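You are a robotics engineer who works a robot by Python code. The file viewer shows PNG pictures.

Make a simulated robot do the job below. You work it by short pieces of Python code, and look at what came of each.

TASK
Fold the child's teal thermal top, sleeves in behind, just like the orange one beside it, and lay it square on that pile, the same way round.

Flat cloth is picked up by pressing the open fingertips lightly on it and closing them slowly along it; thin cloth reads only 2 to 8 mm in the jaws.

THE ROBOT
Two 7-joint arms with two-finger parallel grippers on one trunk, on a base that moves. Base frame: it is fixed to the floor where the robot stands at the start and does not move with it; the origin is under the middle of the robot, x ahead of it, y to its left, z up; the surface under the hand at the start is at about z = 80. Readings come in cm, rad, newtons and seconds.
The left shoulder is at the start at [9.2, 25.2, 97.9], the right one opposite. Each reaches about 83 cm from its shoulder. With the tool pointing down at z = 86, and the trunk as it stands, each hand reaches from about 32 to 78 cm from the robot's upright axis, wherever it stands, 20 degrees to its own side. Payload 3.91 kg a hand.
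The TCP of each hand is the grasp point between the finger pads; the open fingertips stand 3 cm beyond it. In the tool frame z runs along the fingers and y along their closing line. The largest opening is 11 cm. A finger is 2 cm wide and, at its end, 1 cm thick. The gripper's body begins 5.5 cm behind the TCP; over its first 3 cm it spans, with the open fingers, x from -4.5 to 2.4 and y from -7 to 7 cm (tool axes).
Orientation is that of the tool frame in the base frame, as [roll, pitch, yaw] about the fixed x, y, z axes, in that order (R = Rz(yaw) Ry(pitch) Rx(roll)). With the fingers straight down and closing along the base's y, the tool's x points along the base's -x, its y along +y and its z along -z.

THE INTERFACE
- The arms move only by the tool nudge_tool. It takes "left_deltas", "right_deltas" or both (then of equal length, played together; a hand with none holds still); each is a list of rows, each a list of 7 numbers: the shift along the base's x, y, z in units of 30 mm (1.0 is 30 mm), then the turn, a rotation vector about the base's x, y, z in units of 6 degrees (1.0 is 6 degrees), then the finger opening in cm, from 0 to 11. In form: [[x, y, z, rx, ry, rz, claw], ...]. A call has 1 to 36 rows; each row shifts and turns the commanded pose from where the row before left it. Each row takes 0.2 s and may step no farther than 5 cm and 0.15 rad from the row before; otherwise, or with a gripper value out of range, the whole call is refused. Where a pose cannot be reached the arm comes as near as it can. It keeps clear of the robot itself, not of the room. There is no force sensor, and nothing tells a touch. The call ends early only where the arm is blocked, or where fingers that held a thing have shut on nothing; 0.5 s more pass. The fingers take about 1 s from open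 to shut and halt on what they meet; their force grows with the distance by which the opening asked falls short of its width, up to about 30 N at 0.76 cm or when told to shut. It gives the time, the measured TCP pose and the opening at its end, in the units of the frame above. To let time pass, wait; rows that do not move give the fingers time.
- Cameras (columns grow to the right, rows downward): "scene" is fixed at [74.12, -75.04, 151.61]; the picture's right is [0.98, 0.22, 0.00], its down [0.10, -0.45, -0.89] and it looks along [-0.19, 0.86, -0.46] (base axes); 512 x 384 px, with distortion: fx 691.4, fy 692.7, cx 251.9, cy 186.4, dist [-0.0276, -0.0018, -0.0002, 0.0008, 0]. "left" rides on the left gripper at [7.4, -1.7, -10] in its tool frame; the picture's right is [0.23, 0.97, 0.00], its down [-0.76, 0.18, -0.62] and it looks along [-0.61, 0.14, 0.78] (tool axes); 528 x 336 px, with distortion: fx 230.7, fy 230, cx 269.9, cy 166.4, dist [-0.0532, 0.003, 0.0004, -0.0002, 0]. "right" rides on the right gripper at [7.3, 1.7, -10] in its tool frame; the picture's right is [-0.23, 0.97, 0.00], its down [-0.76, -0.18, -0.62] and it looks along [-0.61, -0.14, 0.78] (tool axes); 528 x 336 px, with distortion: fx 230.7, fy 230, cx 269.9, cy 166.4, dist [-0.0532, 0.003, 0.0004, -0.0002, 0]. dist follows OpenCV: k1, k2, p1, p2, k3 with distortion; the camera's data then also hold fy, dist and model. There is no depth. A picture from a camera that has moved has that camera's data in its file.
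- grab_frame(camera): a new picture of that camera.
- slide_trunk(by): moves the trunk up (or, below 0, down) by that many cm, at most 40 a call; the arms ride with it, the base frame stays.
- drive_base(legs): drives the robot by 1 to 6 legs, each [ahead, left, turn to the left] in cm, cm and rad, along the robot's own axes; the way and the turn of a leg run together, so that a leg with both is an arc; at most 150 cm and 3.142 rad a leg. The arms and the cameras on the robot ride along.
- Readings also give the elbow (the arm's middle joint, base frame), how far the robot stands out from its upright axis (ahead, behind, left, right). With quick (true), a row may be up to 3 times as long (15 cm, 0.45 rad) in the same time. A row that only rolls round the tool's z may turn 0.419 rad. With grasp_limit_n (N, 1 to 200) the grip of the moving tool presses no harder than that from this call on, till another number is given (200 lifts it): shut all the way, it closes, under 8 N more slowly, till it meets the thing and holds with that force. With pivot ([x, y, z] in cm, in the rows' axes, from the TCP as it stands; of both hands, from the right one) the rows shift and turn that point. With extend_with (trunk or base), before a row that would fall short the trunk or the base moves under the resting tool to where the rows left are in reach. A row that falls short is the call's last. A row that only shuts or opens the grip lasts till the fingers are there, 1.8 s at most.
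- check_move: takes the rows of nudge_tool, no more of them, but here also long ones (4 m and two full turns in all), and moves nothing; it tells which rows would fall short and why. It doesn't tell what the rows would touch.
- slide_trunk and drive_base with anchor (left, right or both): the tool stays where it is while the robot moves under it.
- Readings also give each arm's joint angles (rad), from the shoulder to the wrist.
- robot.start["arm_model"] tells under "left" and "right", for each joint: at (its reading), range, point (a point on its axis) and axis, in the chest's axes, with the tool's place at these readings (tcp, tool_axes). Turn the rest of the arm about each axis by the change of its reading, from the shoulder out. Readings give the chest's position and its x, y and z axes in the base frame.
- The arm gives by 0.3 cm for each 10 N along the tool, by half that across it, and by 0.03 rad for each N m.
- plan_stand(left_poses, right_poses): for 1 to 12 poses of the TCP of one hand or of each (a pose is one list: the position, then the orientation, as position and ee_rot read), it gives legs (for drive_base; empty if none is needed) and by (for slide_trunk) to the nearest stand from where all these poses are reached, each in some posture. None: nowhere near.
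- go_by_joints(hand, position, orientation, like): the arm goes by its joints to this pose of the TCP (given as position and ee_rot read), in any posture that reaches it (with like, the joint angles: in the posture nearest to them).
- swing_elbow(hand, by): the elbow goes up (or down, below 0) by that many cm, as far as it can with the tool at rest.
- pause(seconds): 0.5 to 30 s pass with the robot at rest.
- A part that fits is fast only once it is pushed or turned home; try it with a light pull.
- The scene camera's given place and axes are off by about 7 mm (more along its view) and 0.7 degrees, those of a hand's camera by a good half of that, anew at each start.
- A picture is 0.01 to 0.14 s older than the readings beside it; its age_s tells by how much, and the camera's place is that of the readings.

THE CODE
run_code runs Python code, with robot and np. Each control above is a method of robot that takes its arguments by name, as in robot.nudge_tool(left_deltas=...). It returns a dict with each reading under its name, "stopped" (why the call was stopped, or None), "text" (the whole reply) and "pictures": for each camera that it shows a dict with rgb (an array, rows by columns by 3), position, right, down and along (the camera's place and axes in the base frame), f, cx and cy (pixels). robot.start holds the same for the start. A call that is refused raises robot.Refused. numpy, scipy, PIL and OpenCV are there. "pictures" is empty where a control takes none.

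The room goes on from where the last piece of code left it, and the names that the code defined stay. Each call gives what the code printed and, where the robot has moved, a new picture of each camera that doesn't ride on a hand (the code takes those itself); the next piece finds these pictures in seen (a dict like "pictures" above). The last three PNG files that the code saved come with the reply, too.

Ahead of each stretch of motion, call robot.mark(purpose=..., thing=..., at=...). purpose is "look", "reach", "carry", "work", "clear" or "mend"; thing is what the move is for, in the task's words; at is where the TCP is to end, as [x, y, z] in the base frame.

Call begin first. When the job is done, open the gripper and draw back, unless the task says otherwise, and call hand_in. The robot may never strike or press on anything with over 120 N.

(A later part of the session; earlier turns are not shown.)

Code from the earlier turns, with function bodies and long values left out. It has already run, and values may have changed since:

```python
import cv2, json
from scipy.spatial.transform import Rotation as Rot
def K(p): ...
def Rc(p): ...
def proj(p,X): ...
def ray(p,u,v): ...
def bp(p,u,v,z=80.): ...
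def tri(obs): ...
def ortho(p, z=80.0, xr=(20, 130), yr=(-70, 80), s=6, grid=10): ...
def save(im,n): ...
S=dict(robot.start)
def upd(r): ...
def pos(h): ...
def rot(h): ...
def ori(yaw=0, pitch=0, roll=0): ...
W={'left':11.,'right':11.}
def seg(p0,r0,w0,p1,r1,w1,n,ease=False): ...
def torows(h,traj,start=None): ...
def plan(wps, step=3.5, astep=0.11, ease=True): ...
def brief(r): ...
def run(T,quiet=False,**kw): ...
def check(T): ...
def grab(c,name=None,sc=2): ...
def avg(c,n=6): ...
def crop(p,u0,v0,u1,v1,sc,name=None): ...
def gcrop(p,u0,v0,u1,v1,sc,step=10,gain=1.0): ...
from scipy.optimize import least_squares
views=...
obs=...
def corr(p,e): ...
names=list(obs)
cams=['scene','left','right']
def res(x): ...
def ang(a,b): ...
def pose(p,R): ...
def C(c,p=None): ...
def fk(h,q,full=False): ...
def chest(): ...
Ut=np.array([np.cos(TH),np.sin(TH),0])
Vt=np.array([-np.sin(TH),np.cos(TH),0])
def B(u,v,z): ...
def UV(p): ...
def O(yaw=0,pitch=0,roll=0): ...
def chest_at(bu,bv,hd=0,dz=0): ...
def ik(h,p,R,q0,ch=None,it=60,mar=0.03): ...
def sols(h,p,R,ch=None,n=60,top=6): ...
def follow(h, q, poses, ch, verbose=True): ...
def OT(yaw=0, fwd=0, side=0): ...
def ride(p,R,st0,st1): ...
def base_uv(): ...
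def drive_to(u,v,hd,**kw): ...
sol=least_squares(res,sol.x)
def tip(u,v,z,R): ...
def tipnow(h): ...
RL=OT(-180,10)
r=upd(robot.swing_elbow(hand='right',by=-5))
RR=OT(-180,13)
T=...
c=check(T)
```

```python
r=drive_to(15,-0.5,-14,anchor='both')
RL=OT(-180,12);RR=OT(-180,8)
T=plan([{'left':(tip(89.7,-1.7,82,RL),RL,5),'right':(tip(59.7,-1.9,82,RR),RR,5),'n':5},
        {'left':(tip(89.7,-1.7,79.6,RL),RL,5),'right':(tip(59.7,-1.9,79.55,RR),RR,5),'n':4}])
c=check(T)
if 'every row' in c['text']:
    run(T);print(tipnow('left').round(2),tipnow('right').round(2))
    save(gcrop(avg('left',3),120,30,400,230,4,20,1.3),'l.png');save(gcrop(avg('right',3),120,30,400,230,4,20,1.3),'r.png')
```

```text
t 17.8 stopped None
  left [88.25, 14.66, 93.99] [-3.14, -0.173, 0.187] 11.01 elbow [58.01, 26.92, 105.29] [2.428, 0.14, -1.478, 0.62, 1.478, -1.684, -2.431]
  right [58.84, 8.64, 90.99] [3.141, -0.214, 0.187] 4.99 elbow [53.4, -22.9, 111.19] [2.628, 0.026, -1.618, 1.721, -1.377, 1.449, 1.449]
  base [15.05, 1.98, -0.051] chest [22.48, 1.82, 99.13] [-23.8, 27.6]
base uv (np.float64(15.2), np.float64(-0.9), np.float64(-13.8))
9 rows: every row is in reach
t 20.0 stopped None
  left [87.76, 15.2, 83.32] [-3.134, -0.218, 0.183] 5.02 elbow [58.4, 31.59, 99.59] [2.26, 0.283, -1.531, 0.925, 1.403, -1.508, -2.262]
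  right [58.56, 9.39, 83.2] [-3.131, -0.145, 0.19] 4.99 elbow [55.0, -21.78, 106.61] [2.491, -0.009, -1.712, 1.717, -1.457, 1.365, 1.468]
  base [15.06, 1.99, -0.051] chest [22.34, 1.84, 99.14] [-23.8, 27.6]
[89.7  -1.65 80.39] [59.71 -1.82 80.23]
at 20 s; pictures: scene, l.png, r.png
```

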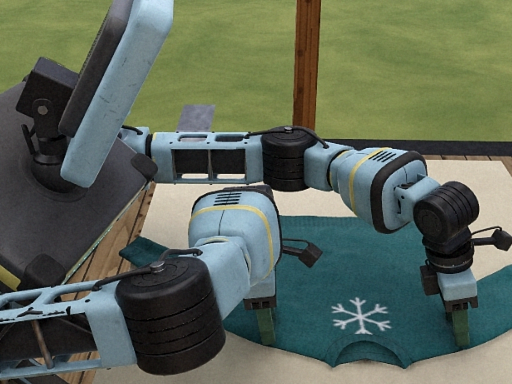

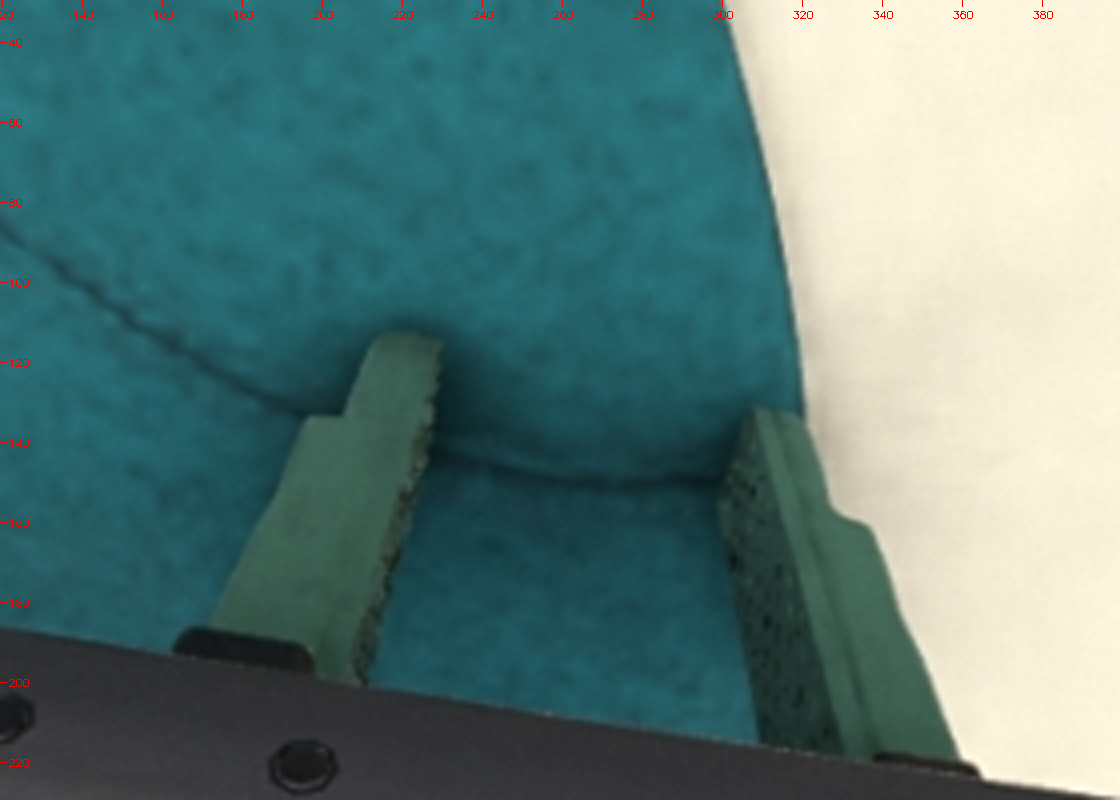

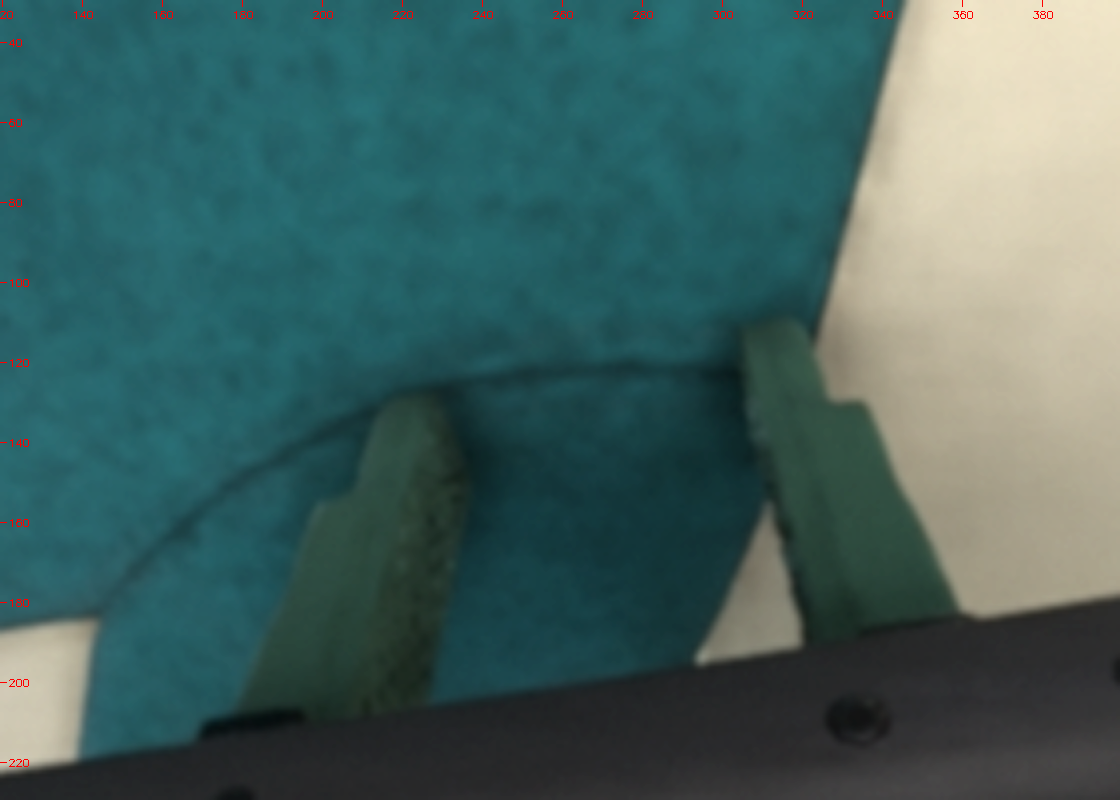

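```python
robot.mark(purpose='work',thing='pinch the shoulders of the teal top',at=list(map(float,pos('left'))))
r=upd(robot.nudge_tool(left_deltas=[[0,0,0.45/3,0,0,0,5]],right_deltas=[[0,0,0.38/3,0,0,0,5]]));brief(r);print(tipnow('left').round(2),tipnow('right').round(2))
```

```text
t 20.6 stopped None
  left [87.76, 15.2, 83.34] [-3.134, -0.213, 0.184] 5.02 elbow [58.4, 31.59, 99.59] [2.262, 0.283, -1.529, 0.925, 1.405, -1.513, -2.264]
  right [58.57, 9.4, 83.22] [-3.135, -0.141, 0.189] 4.99 elbow [54.99, -21.69, 106.71] [2.494, -0.01, -1.712, 1.716, -1.452, 1.37, 1.47]
  base [15.05, 1.99, -0.051] chest [22.44, 1.83, 99.11] [-23.8, 27.6]
[89.69 -1.65 80.41] [59.71 -1.83 80.25]
at 21 s; pictures: scene
```

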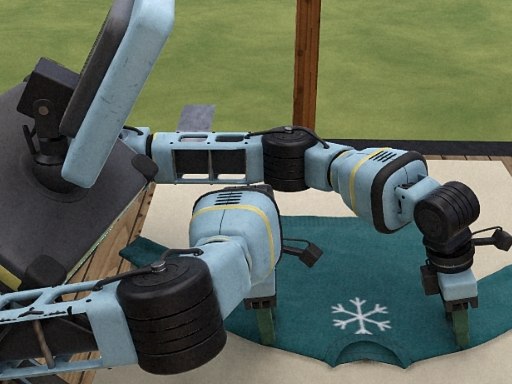

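```python
CMD={'left':(tip(89.7,-1.7,80.05,RL),RL),'right':(tip(59.7,-1.9,79.93,RR),RR)}
def sync(hs=('left','right')):
    for h in hs: CMD[h]=(pos(h),rot(h))
def torows(h,traj,start=None):
    p,r=CMD[h] if start is None else start
    rows=[]
    for q,s,w in traj:
        q=np.array(q,float)
        rows.append([*map(float,(q-p)/3),*map(float,np.degrees((s*r.inv()).as_rotvec())/6),float(np.clip(w,0,11))]); p,r=q,s
    return rows
def plan(wps,step=3.5,astep=0.11,ease=True):
    hands=[h for h in('left','right') if any(h in w for w in wps)]
    cur={h:(*CMD[h],W[h]) for h in hands}; T={h:[] for h in hands}
    for w in wps:
        n=w.get('n',1); tg={}
        for h in hands:
            t=w.get(h,cur[h]); t=tuple(cur[h][i] if t[i] is None else t[i] for i in range(3)); tg[h]=(np.array(t[0],float),t[1],t[2])
            n=max(n,int(np.ceil(np.linalg.norm(tg[h][0]-cur[h][0])/w.get('step',step))),int(np.ceil((tg[h][1]*cur[h][1].inv()).magnitude()/astep)))
        for h in hands:
            T[h]+=seg(*cur[h],*tg[h],n,ease=w.get('ease',ease)); cur[h]=tg[h]
    return T
def run(T,quiet=False,**kw):
    rows={h+'_deltas':torows(h,T[h]) for h in T}; n=len(next(iter(rows.values())))
    for i in range(0,n,36):
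        r=upd(robot.nudge_tool(**{k:v[i:i+36] for k,v in rows.items()},**kw))
        if r['stopped']: print(r['text']); break
    for h in T:
        W[h]=T[h][-1][2]; CMD[h]=T[h][-1][:2]
    if r['stopped']: sync(list(T))
    if not quiet: brief(r); print('  tips',tipnow('left').round(2),tipnow('right').round(2))
    return r
def hands_pics(box=(120,30,400,230),sc=4):
    save(gcrop(avg('left',3),*box,sc,20,1.3),'l.png');save(gcrop(avg('right',3),*box,sc,20,1.3),'r.png')
W['left']=W['right']=5
T=plan([{'left':(None,None,0),'right':(None,None,0),'n':10}]);run(T);hands_pics()
```

```text
t 29.4 stopped None
  left [87.74, 15.22, 83.34] [3.141, -0.209, 0.19] 0.35 elbow [58.41, 31.7, 99.5] [2.258, 0.284, -1.522, 0.923, 1.408, -1.513, -2.262]
  right [58.53, 9.4, 83.23] [-3.135, -0.143, 0.192] 0.42 elbow [55.0, -21.8, 106.7] [2.492, -0.01, -1.71, 1.717, -1.454, 1.37, 1.468]
  base [15.05, 1.99, -0.051] chest [22.42, 1.85, 99.13] [-23.8, 27.6]
  tips [89.66 -1.65 80.41] [59.68 -1.82 80.26]
at 29 s; pictures: scene, l.png, r.png
```

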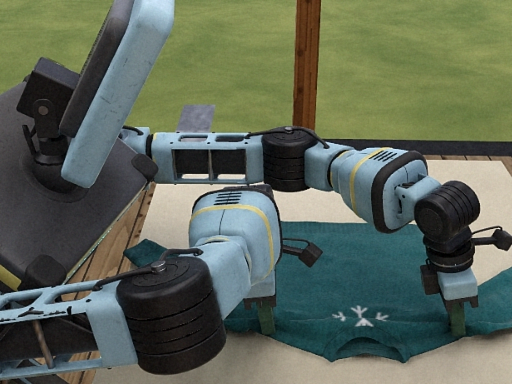

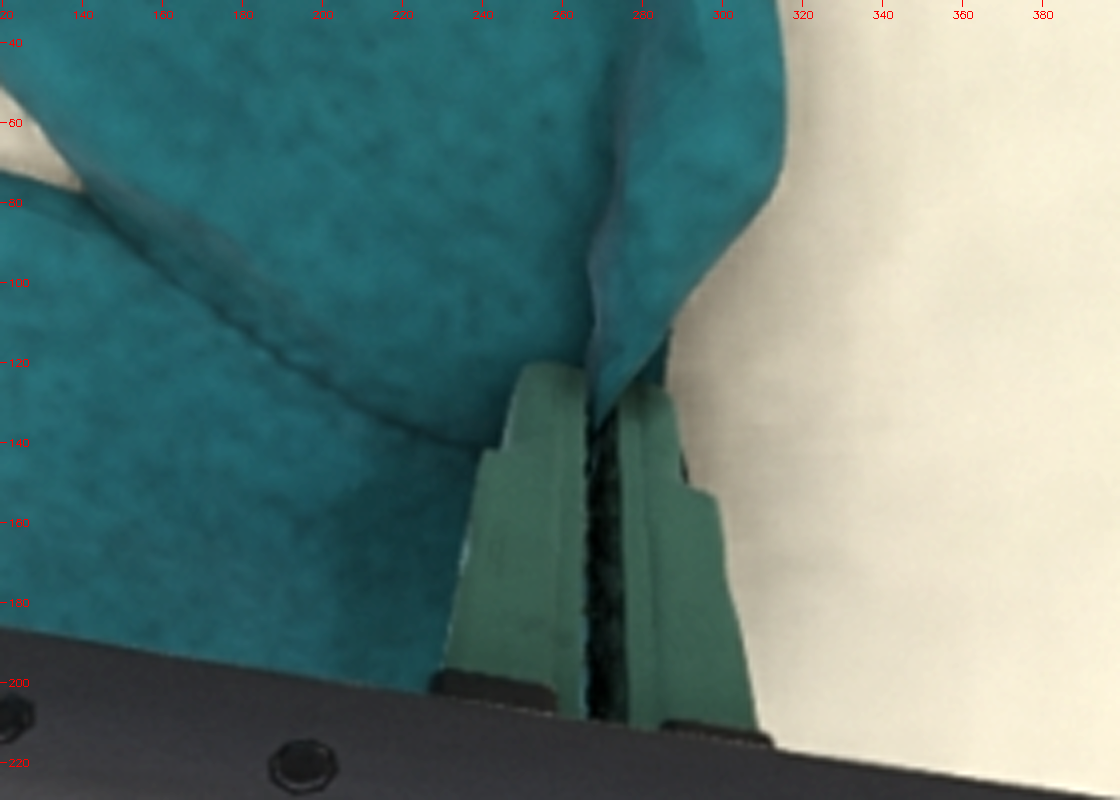

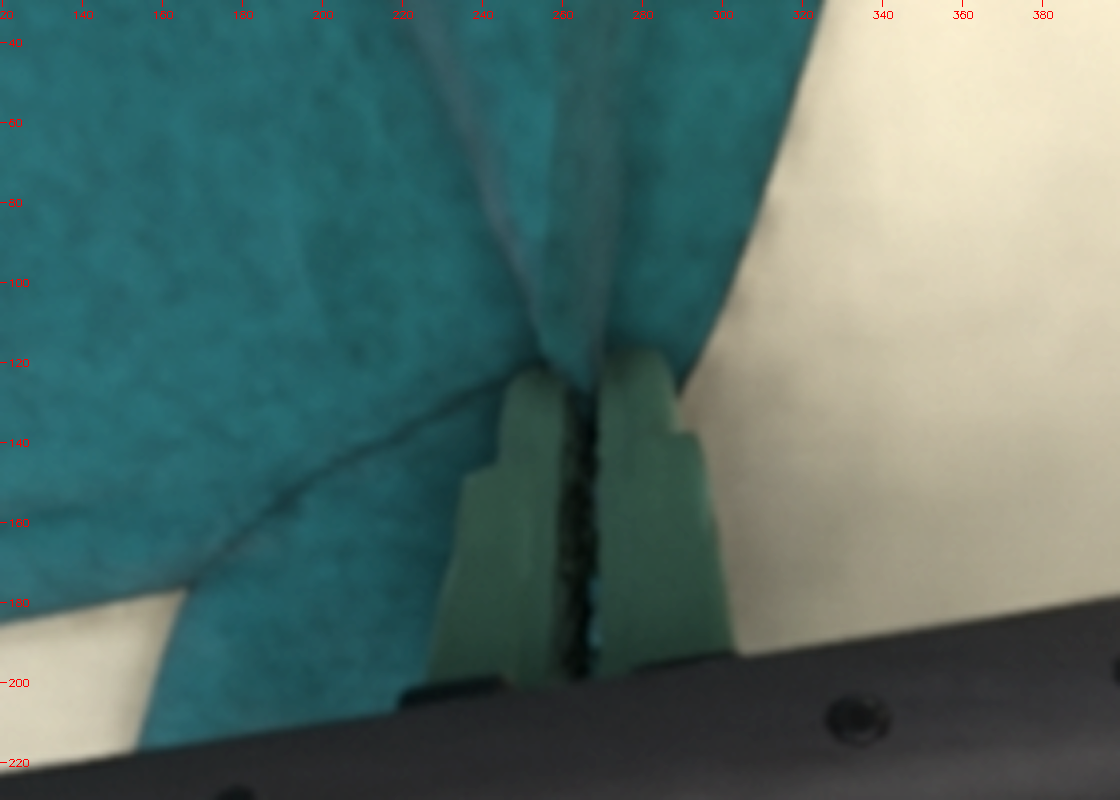

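```python
def pair(cu,cv,z,th,lean,half=14.8,fl=0,fr=0,w=0):
    d={}
    for h,sg,fw in(('left',1,fl),('right',-1,fr)):
        R=Rot.from_euler('z',th,degrees=True)*OT(-180,fw,-lean)
        d[h]=(tip(cu+sg*half*np.cos(np.radians(th)),cv+sg*half*np.sin(np.radians(th)),z,R),R,w)
    return d
wp=[dict(pair(74,-0.5,86,0,0,14.9,13,8),step=2,ease=False),dict(pair(72,1,98,8,0,14.8,18,14),step=2.5,ease=False),dict(pair(73,-3,112,32,15,14.8,22,18),step=2.5,ease=False),
    dict(pair(80,-12,122,60,38,14.8,12,10),step=2.5,ease=False),dict(pair(85,-18,123,76.2,52,14.8,0,0),step=2)]
T=plan(wp);c=check(T)
if 'every row' in c['text']:
    robot.mark(purpose='work',thing='turn the teal top over',at=list(map(float,wp[-1]['left'][0])))
    run(T);hands_pics((0,0,528,336),2)
```

```text
32 rows: right hand would fall short: row 15, 16, 17 (row 15: the arm would meet the robot's body; short by 2.3 cm and 0.052 rad; another posture of the arm reaches the last pose; with extend_with the robot looks for a place from which the rows are in reach)
at 29 s; pictures: scene
```

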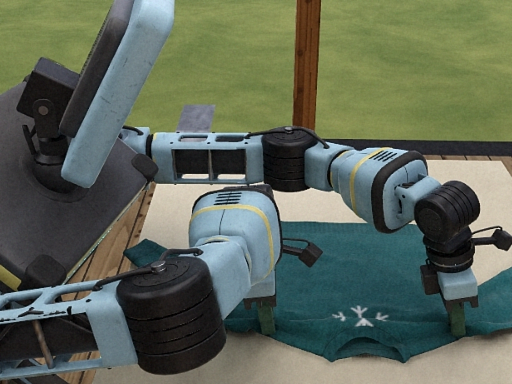

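```python
wp=[dict(pair(74.3,-1,86,0,0,14.9,13,8),step=2,ease=False),dict(pair(74,-2,98,10,0,14.8,20,12),step=2.5,ease=False),dict(pair(76,-8,112,36,15,14.8,22,14),step=2.5,ease=False),
    dict(pair(81,-14,121,60,38,14.8,12,8),step=2.5,ease=False),dict(pair(85,-18,123,76.2,52,14.8,0,0),step=2)]
T=plan(wp);c=check(T)
if 'every row' in c['text']:
    robot.mark(purpose='work',thing='turn the teal top over',at=list(map(float,wp[-1]['left'][0])))
    run(T);hands_pics((0,0,528,336),2)
```

```text
30 rows: every row is in reach
t 36.2 stopped None
  left [85.3, 13.27, 124.75] [2.237, 0.0, 1.52] 0.35 elbow [52.69, 30.08, 116.91] [2.803, 0.223, -1.286, 0.864, 1.199, -1.527, -0.965]
  right [83.71, -16.27, 124.76] [2.232, 0.0, 1.52] 0.38 elbow [49.0, -29.9, 117.59] [2.836, 0.243, -1.37, 0.88, -1.868, 1.489, -0.951]
  base [15.05, 1.99, -0.051] chest [22.52, 1.86, 99.06] [-23.8, 27.6]
  tips [ 88.56  -3.66 122.9 ] [ 81.42 -32.37 122.92]
at 37 s; pictures: scene, l.png, r.png
```

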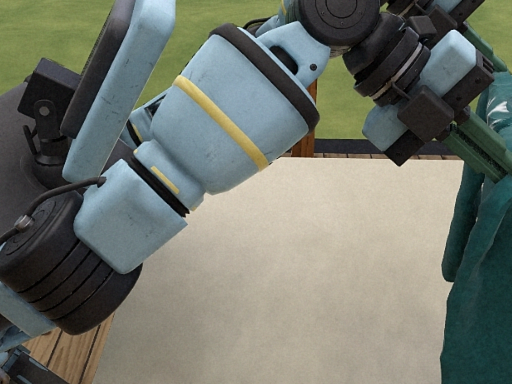

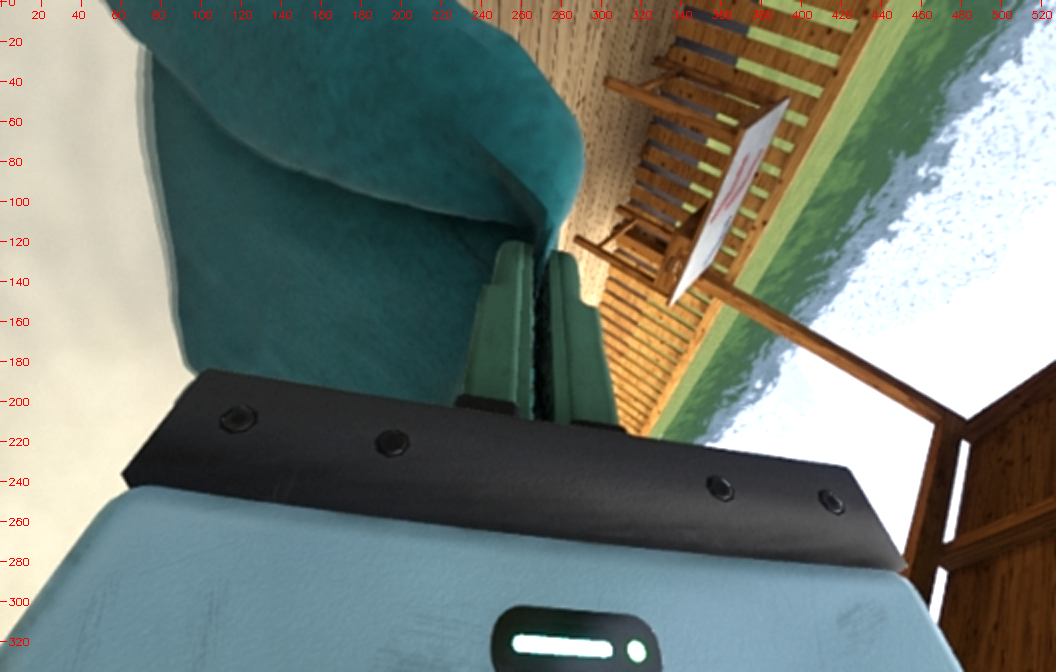

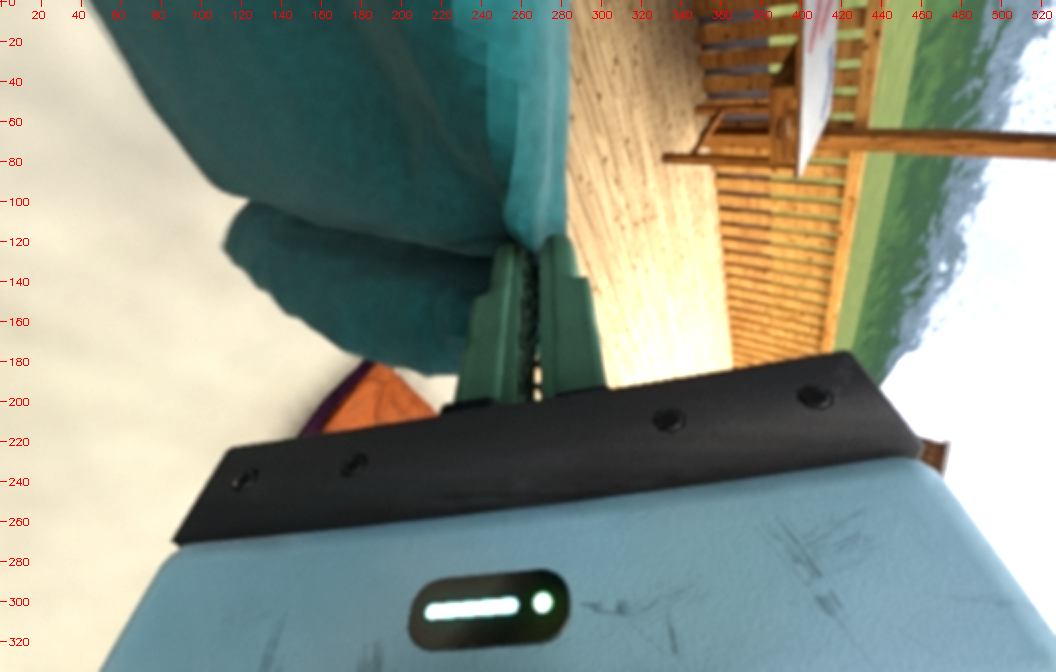

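```python
robot.mark(purpose='carry',thing='teal top, to lay it face down',at=list(map(float,B(82,32,124.7))))
r=drive_to(12,17,0);sync();print(tipnow('left').round(1),tipnow('right').round(1))
ps=avg('scene',3);save(gcrop(ps,256,0,512,384,3,20,1.4),'s.png');hands_pics((0,0,528,336),2)
```

```text
t 39.5 stopped None
  left [74.3, 46.48, 124.76] [2.235, 0.0, 1.757] 0.35 elbow [38.68, 55.2, 116.89] [2.803, 0.223, -1.286, 0.864, 1.199, -1.527, -0.965]
  right [79.67, 17.42, 124.79] [2.232, 0.0, 1.756] 0.38 elbow [49.11, -4.0, 117.58] [2.836, 0.241, -1.37, 0.874, -1.866, 1.489, -0.953]
  base [8.54, 19.05, 0.186] chest [15.95, 20.65, 99.07] [-23.7, 27.7]
base uv (np.float64(12.0), np.float64(17.1), np.float64(-0.2))
[ 84.1  31.6 122.9] [ 83.9   2.  122.9]
at 41 s; pictures: scene, s.png, l.png, r.png
```

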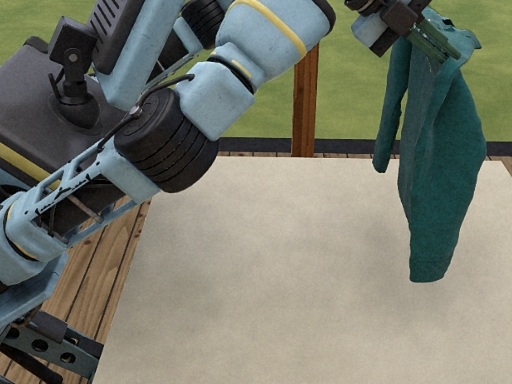

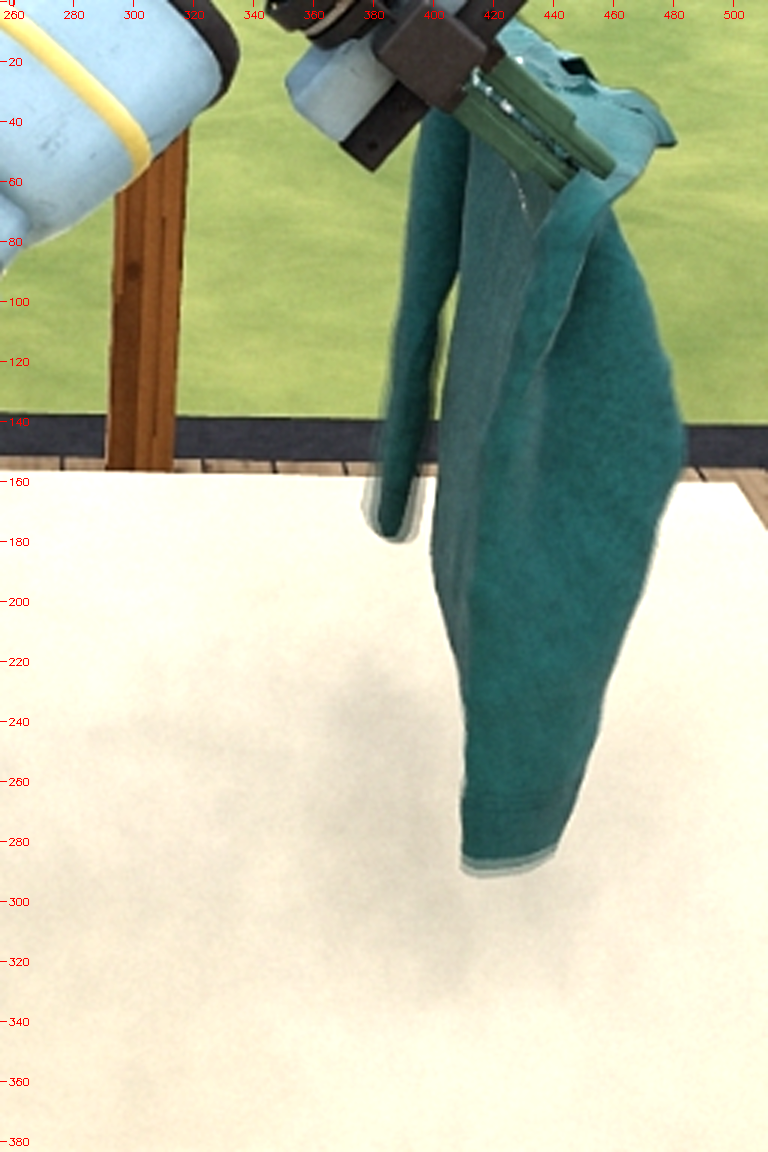

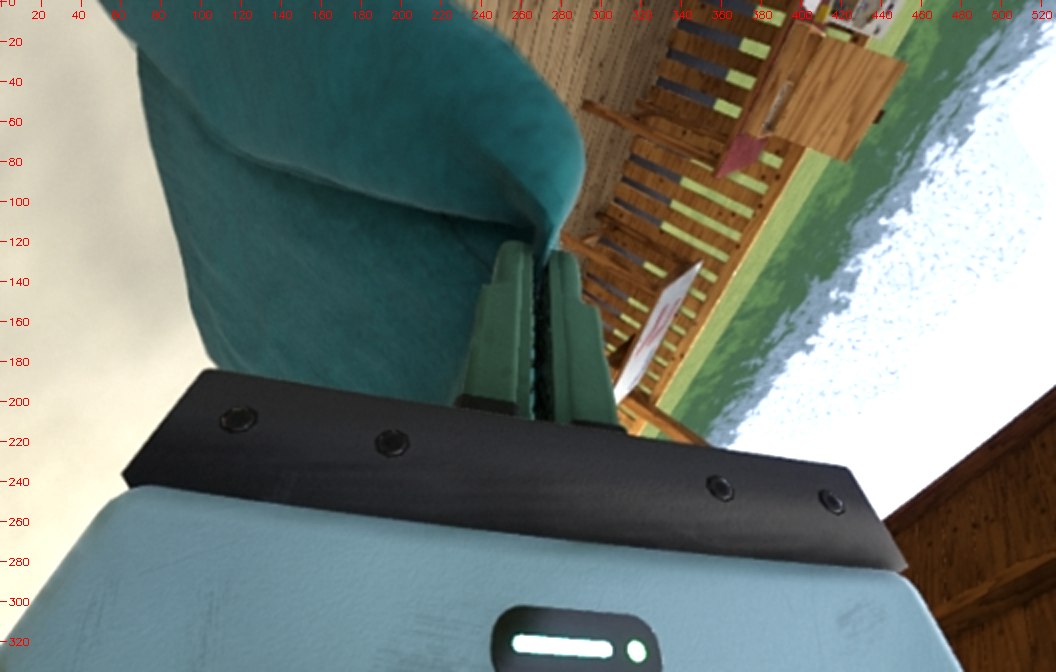

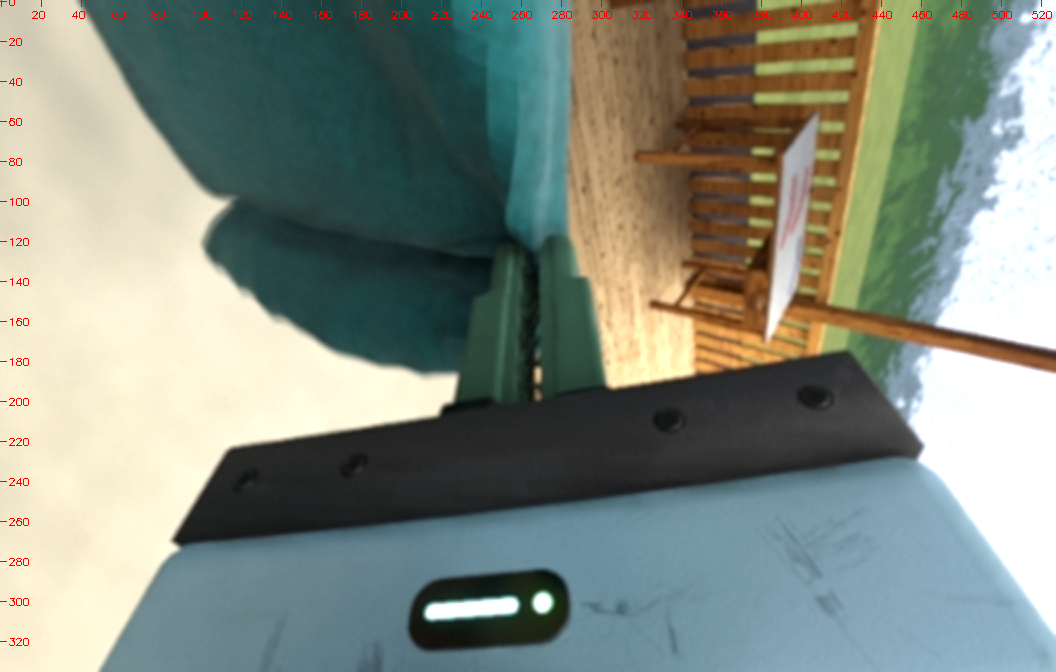

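```python
from scipy.interpolate import CubicSpline, PchipInterpolator
def curve(keys,n,ease=True):
    # smooth path through rows of parameters; first three are a position (for arc length)
    k=np.array(keys,float);s=np.r_[0,np.cumsum(np.linalg.norm(np.diff(k[:,:3],axis=0),axis=1)+1e-3)]
    f=PchipInterpolator(s,k,axis=0);t=np.arange(1,n+1)/n
    if ease:t=0.45*t+0.55*(0.5-0.5*np.cos(np.pi*t))
    return f(t*s[-1])
def fromkeys(fn,keys,n):
    T={}
    for k in curve(keys,n):
        for h,v in fn(*k).items():T.setdefault(h,[]).append(v)
    return T
T=fromkeys(pair,[(84,16.8,123,89.8,52),(88,17,116,90,54),(85.5,17,110,90,52),(69,17,96.5,90,44),(55,17,86,90,31),(51.5,17,84,90,27)],32)
c=check(T)
if 'every row' in c['text']:
    robot.mark(purpose='work',thing='lay the teal top face down',at=list(map(float,T['left'][-1][0])))
    run(T);hands_pics((0,0,528,336),2)
    ps=avg('scene',3);save(gcrop(ps,150,130,512,384,3,20,1.3),'s.png')
```

```text
32 rows: left hand would fall short: row 29, 30, 31, 32 (row 29: joint 4 at its end (1 is at the shoulder); short by 0.6 cm and 0.0 rad; the last pose is in reach with the trunk moved by -10.0 cm; with extend_with the robot looks for a place from which the rows are in reach)
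right hand would fall short: row 29, 30, 31, 32 (row 29: joint 4 at its end (1 is at the shoulder); short by 0.5 cm and 0.0 rad; the last pose is in reach with the trunk moved by 15.0 cm; with extend_with the robot looks for a place from which the rows are in reach)
at 44 s; pictures: scene
```

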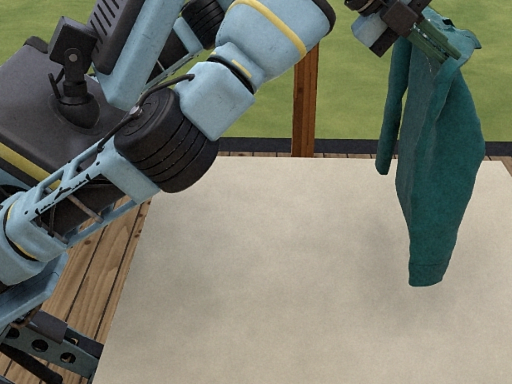

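```python
T=fromkeys(pair,[(84,16.8,123,89.8,52),(88,17,116,90,54),(85.5,17,110,90,52),(69,17,96.5,90,40),(55.5,17,86,90,21),(52,17,84,90,14)],32)
c=check(T)
if 'every row' in c['text']:
    robot.mark(purpose='work',thing='lay the teal top face down',at=list(map(float,T['left'][-1][0])))
    run(T);hands_pics((0,0,528,336),2)
    ps=avg('scene',3);save(gcrop(ps,150,130,512,384,3,20,1.3),'s.png')
```

```text
32 rows: every row is in reach
t 51.5 stopped None
  left [44.32, 40.93, 86.95] [2.897, 0.0, 1.761] 0.35 elbow [35.4, 70.31, 100.81] [2.299, 0.73, -1.361, 2.412, 1.567, -1.728, 0.105]
  right [49.87, 11.84, 86.98] [2.899, 0.004, 1.763] 0.35 elbow [51.3, -19.19, 103.1] [2.4, 0.747, -1.466, 2.409, -1.55, 1.646, 0.082]
  base [8.53, 19.06, 0.186] chest [15.94, 20.65, 99.09] [-23.7, 27.7]
  tips [51.99 31.81 84.04] [51.93  2.19 84.07]
at 52 s; pictures: scene, l.png, r.png, s.png
```

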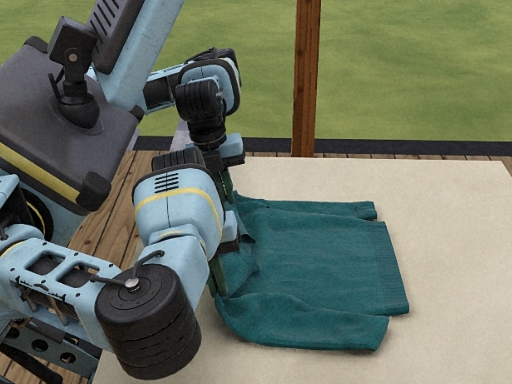

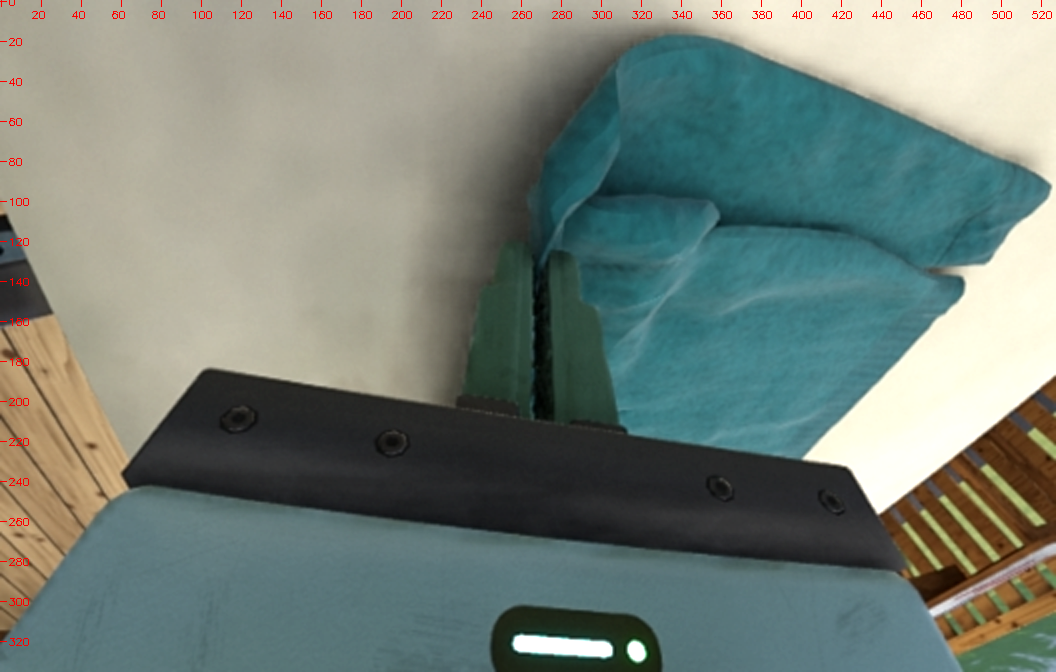

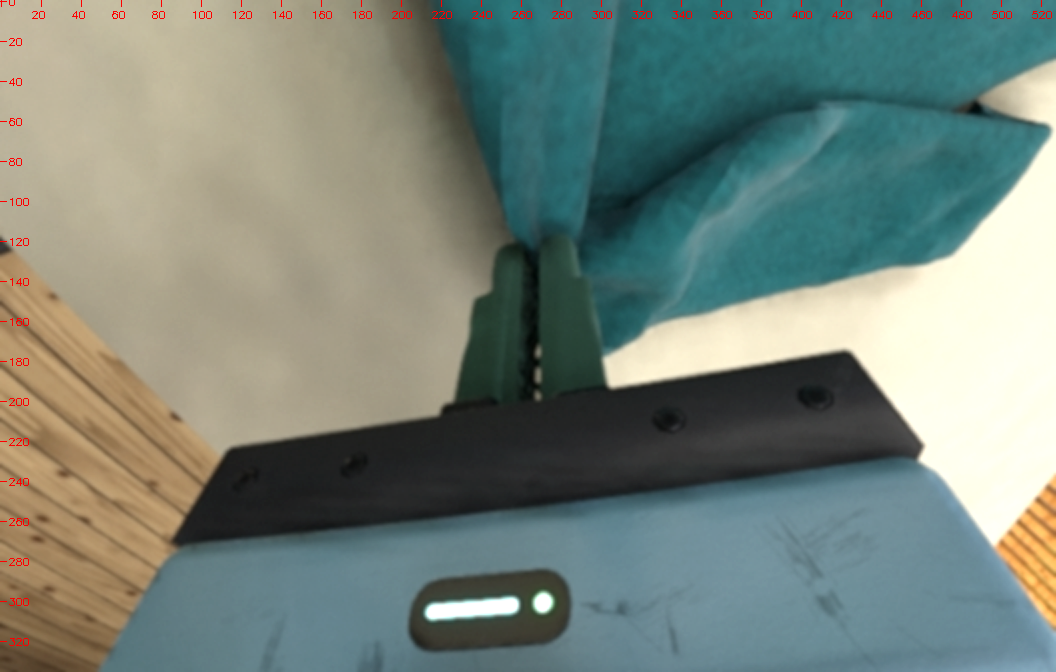

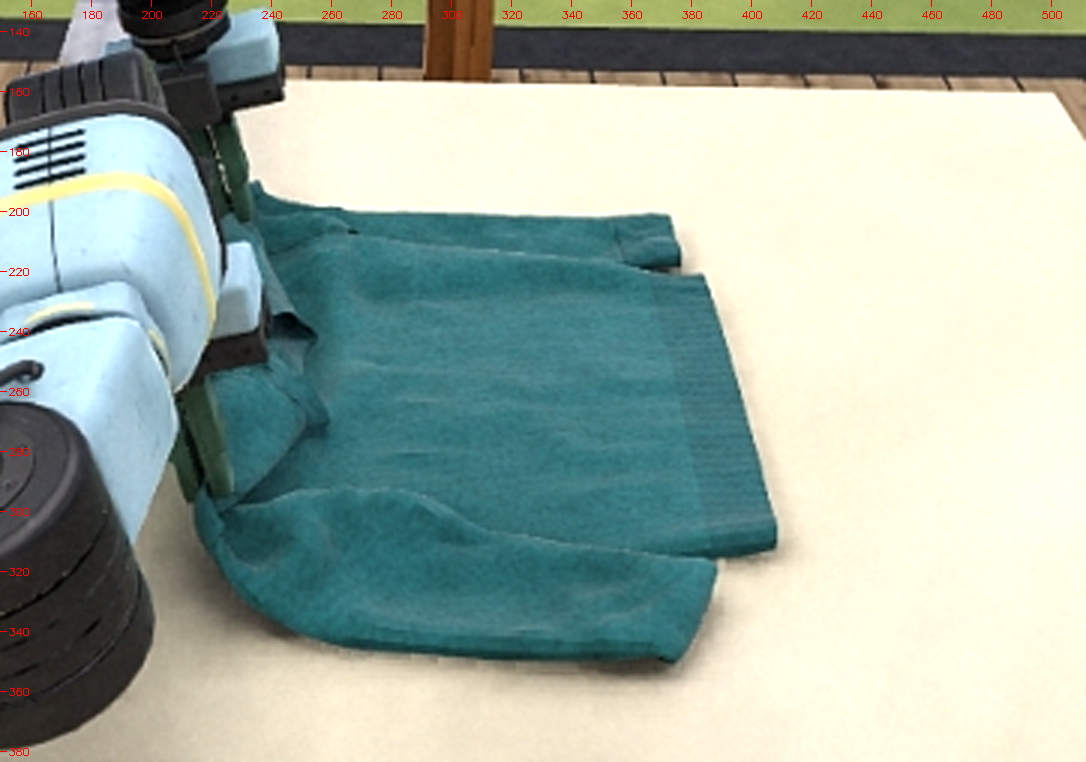

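```python
wp=[dict(pair(51.3,17,84,90,11,w=3.5),n=4),dict(pair(51.5,17,90,90,8,w=5),n=3,ease=False),
    {'left':(B(58,40,106),OT(-90,10),6),'right':(B(53,-6,106),OT(-130,10),6),'ease':False}]
T=plan(wp);c=check(T)
if 'every row' in c['text']:
    robot.mark(purpose='clear',thing='teal top, face down',at=list(map(float,T['left'][-1][0])))
    run(T);hands_pics((0,0,528,336),2)
    ps=avg('scene',3);save(gcrop(ps,150,130,512,384,3,20,1.3),'s.png')
```

```text
14 rows: every row is in reach
t 55.2 stopped None
  left [49.36, 50.33, 105.96] [2.97, 0.003, 1.759] 6.05 elbow [30.42, 71.6, 109.7] [2.672, 0.817, -1.288, 1.869, 1.929, -1.967, -0.41]
  right [53.19, 4.09, 106.08] [3.011, -0.112, 1.066] 5.86 elbow [45.69, -23.69, 110.7] [2.765, 0.883, -1.319, 2.011, -1.094, 1.936, 0.375]
  base [8.54, 19.06, 0.186] chest [15.95, 20.66, 99.1] [-23.7, 27.7]
  tips [ 58.5   40.08 103.  ] [ 53.52  -6.04 103.12]
at 55 s; pictures: scene, l.png, r.png, s.png
```

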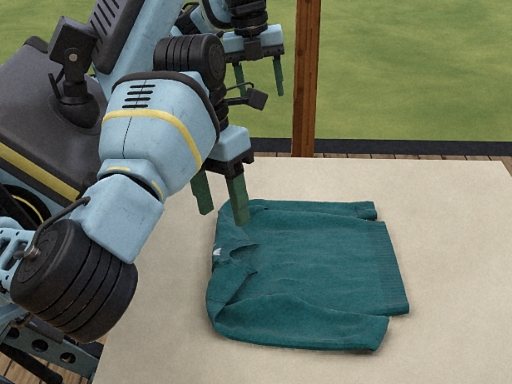

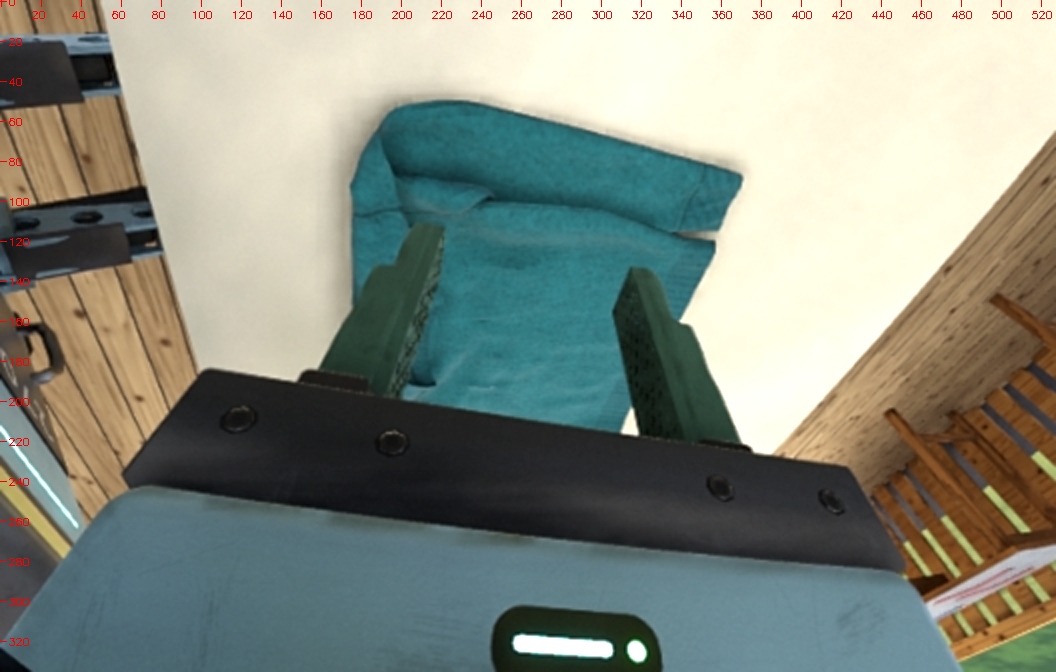

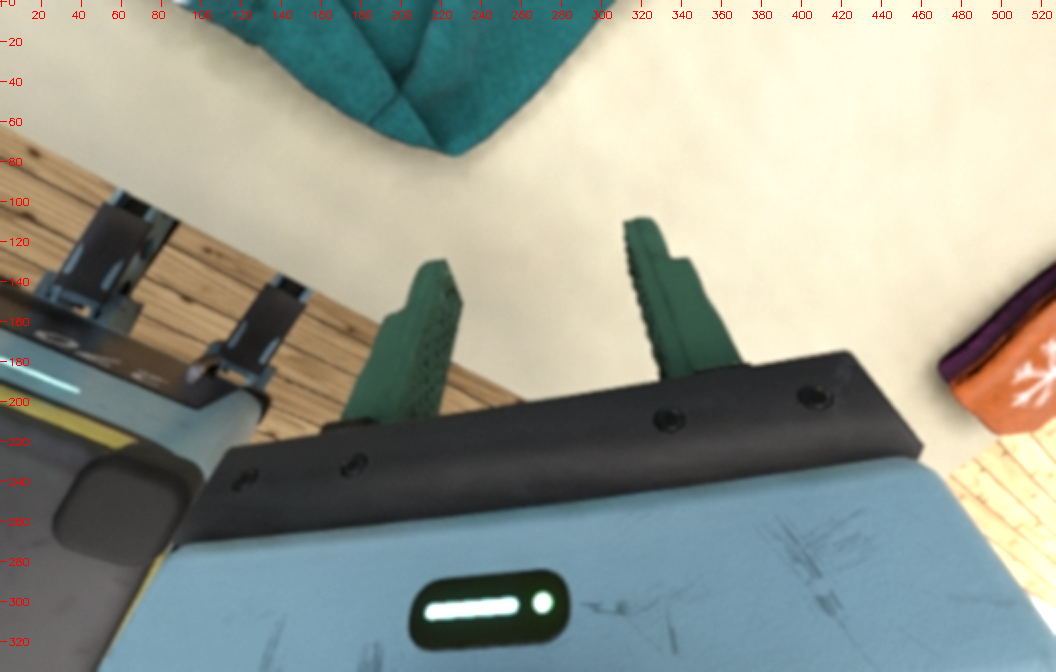

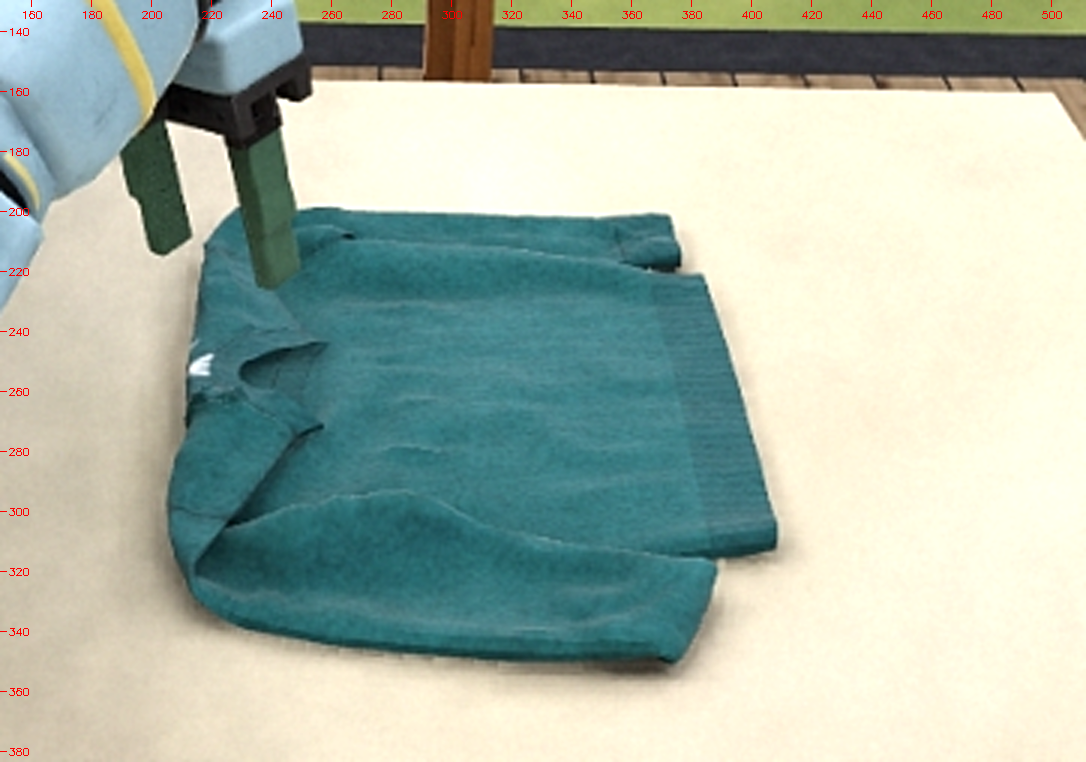

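```python
tipobs=[('left',11.0,(1,-1),(182,104)),('left',11.0,(-1,-1),(182,131)),('left',11.0,(1,1),(350.5,141)),('left',11.0,(-1,1),(338,161))]
def res2(x):
    E=dict(zip(cams,x[:18].reshape(3,6))); zt=x[18]; X=x[19:].reshape(-1,3); r=[]
    for n,Xi in zip(names,X):
        for v,uv in obs[n].items():
            r+=list((proj(corr(views[v][0],E[views[v][1]]),Xi)-uv)/(0.7 if v=='s' else 1.2))
        if n.startswith('T_'): r.append((Xi[2]-zt)/0.05)
        elif n=='flake': r.append((Xi[2]-zt-0.8)/0.4)
        elif n not in('orA','puA'): r.append((Xi[2]-zt-0.4)/0.3)
    r+=list(E['scene']/[.5,.5,.9,.5,.5,.5]);r+=list(E['left']/[.3,.3,.4,.3,.3,.3]);r+=list(E['right']/[.3,.3,.4,.3,.3,.3]); r.append((zt-79.8)/0.15)
    return np.array(r)
sol=least_squares(res2,sol.x)
E=dict(zip(cams,sol.x[:18].reshape(3,6)));print({k:v.round(2) for k,v in E.items()},'zt',sol.x[18],sol.cost)
F=dict(zip(names,sol.x[19:].reshape(-1,3)))
for n in F: print(n,UV(F[n]).round(1))
def ort(c,z=80.6,ur=(35,95),vr=(-15,50),s=14,grid=5,gain=1.4,p=None):
    p=C(c,p);us=np.arange(ur[1],ur[0],-1/s);vs=np.arange(vr[1],vr[0],-1/s);Vv,Uu=np.meshgrid(vs,us)
    X=Uu[...,None]*Ut+Vv[...,None]*Vt+[0,0,z];u=proj(p,X).astype(np.float32)
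    im=cv2.remap(p['rgb'],u[...,0],u[...,1],cv2.INTER_CUBIC);im=np.ascontiguousarray(np.clip(im*gain,0,255).astype(np.uint8));ov=im.copy()
    if grid:
        for x in np.arange(np.ceil(ur[0]/grid)*grid,ur[1],grid):
            r=int(round((ur[1]-x)*s));cv2.line(ov,(0,r),(im.shape[1],r),(255,0,0),1)
            for o in(im,ov):cv2.putText(o,f'{x:.0f}',(2,r-2),0,0.4,(255,0,0),1)
        for y in np.arange(np.ceil(vr[0]/grid)*grid,vr[1],grid):
            c_=int(round((vr[1]-y)*s));cv2.line(ov,(c_,0),(c_,im.shape[0]),(255,0,0),1)
            for o in(im,ov):cv2.putText(o,f'{y:.0f}',(c_+2,12),0,0.4,(255,0,0),1)
    return cv2.addWeighted(im,0.78,ov,0.22,0)
avg('scene');avg('left');avg('right')
save(ort('scene'),'s.png');save(ort('left'),'l.png');save(ort('right'),'r.png')
```

```text
{'scene': array([ 0.22, -0.14,  0.11,  0.63, -0.32,  0.46]), 'left': array([-0.06, -0.13, -0.9 , -0.07, -0.57,  0.27]), 'right': array([ 0.14, -0.03, -0.52,  0.05,  0.09, -0.14])} zt 79.68893815736605 19.93076730159844
hemN [59.6 32.7 80.3]
hemF [89.  32.8 80.2]
pitN [57.3  8.9 80.1]
pitF [91.8  9.3 79.9]
shN [59.7 -5.5 80. ]
shF [89.5 -5.4 80. ]
nkN [ 69.2 -10.   80. ]
nkF [ 79.9 -10.   80. ]
flake [74.5  1.5 80.4]
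T_NL [34.6 60.8 79.7]
T_FL [114.8  62.2  79.7]
T_FR [113.3 -82.7  79.7]
T_NR [ 34.7 -82.   79.7]
orA [ 82.5 -60.3  82.3]
puA [ 83.4 -60.3  79.8]
at 55 s; pictures: s.png, l.png, r.png
```

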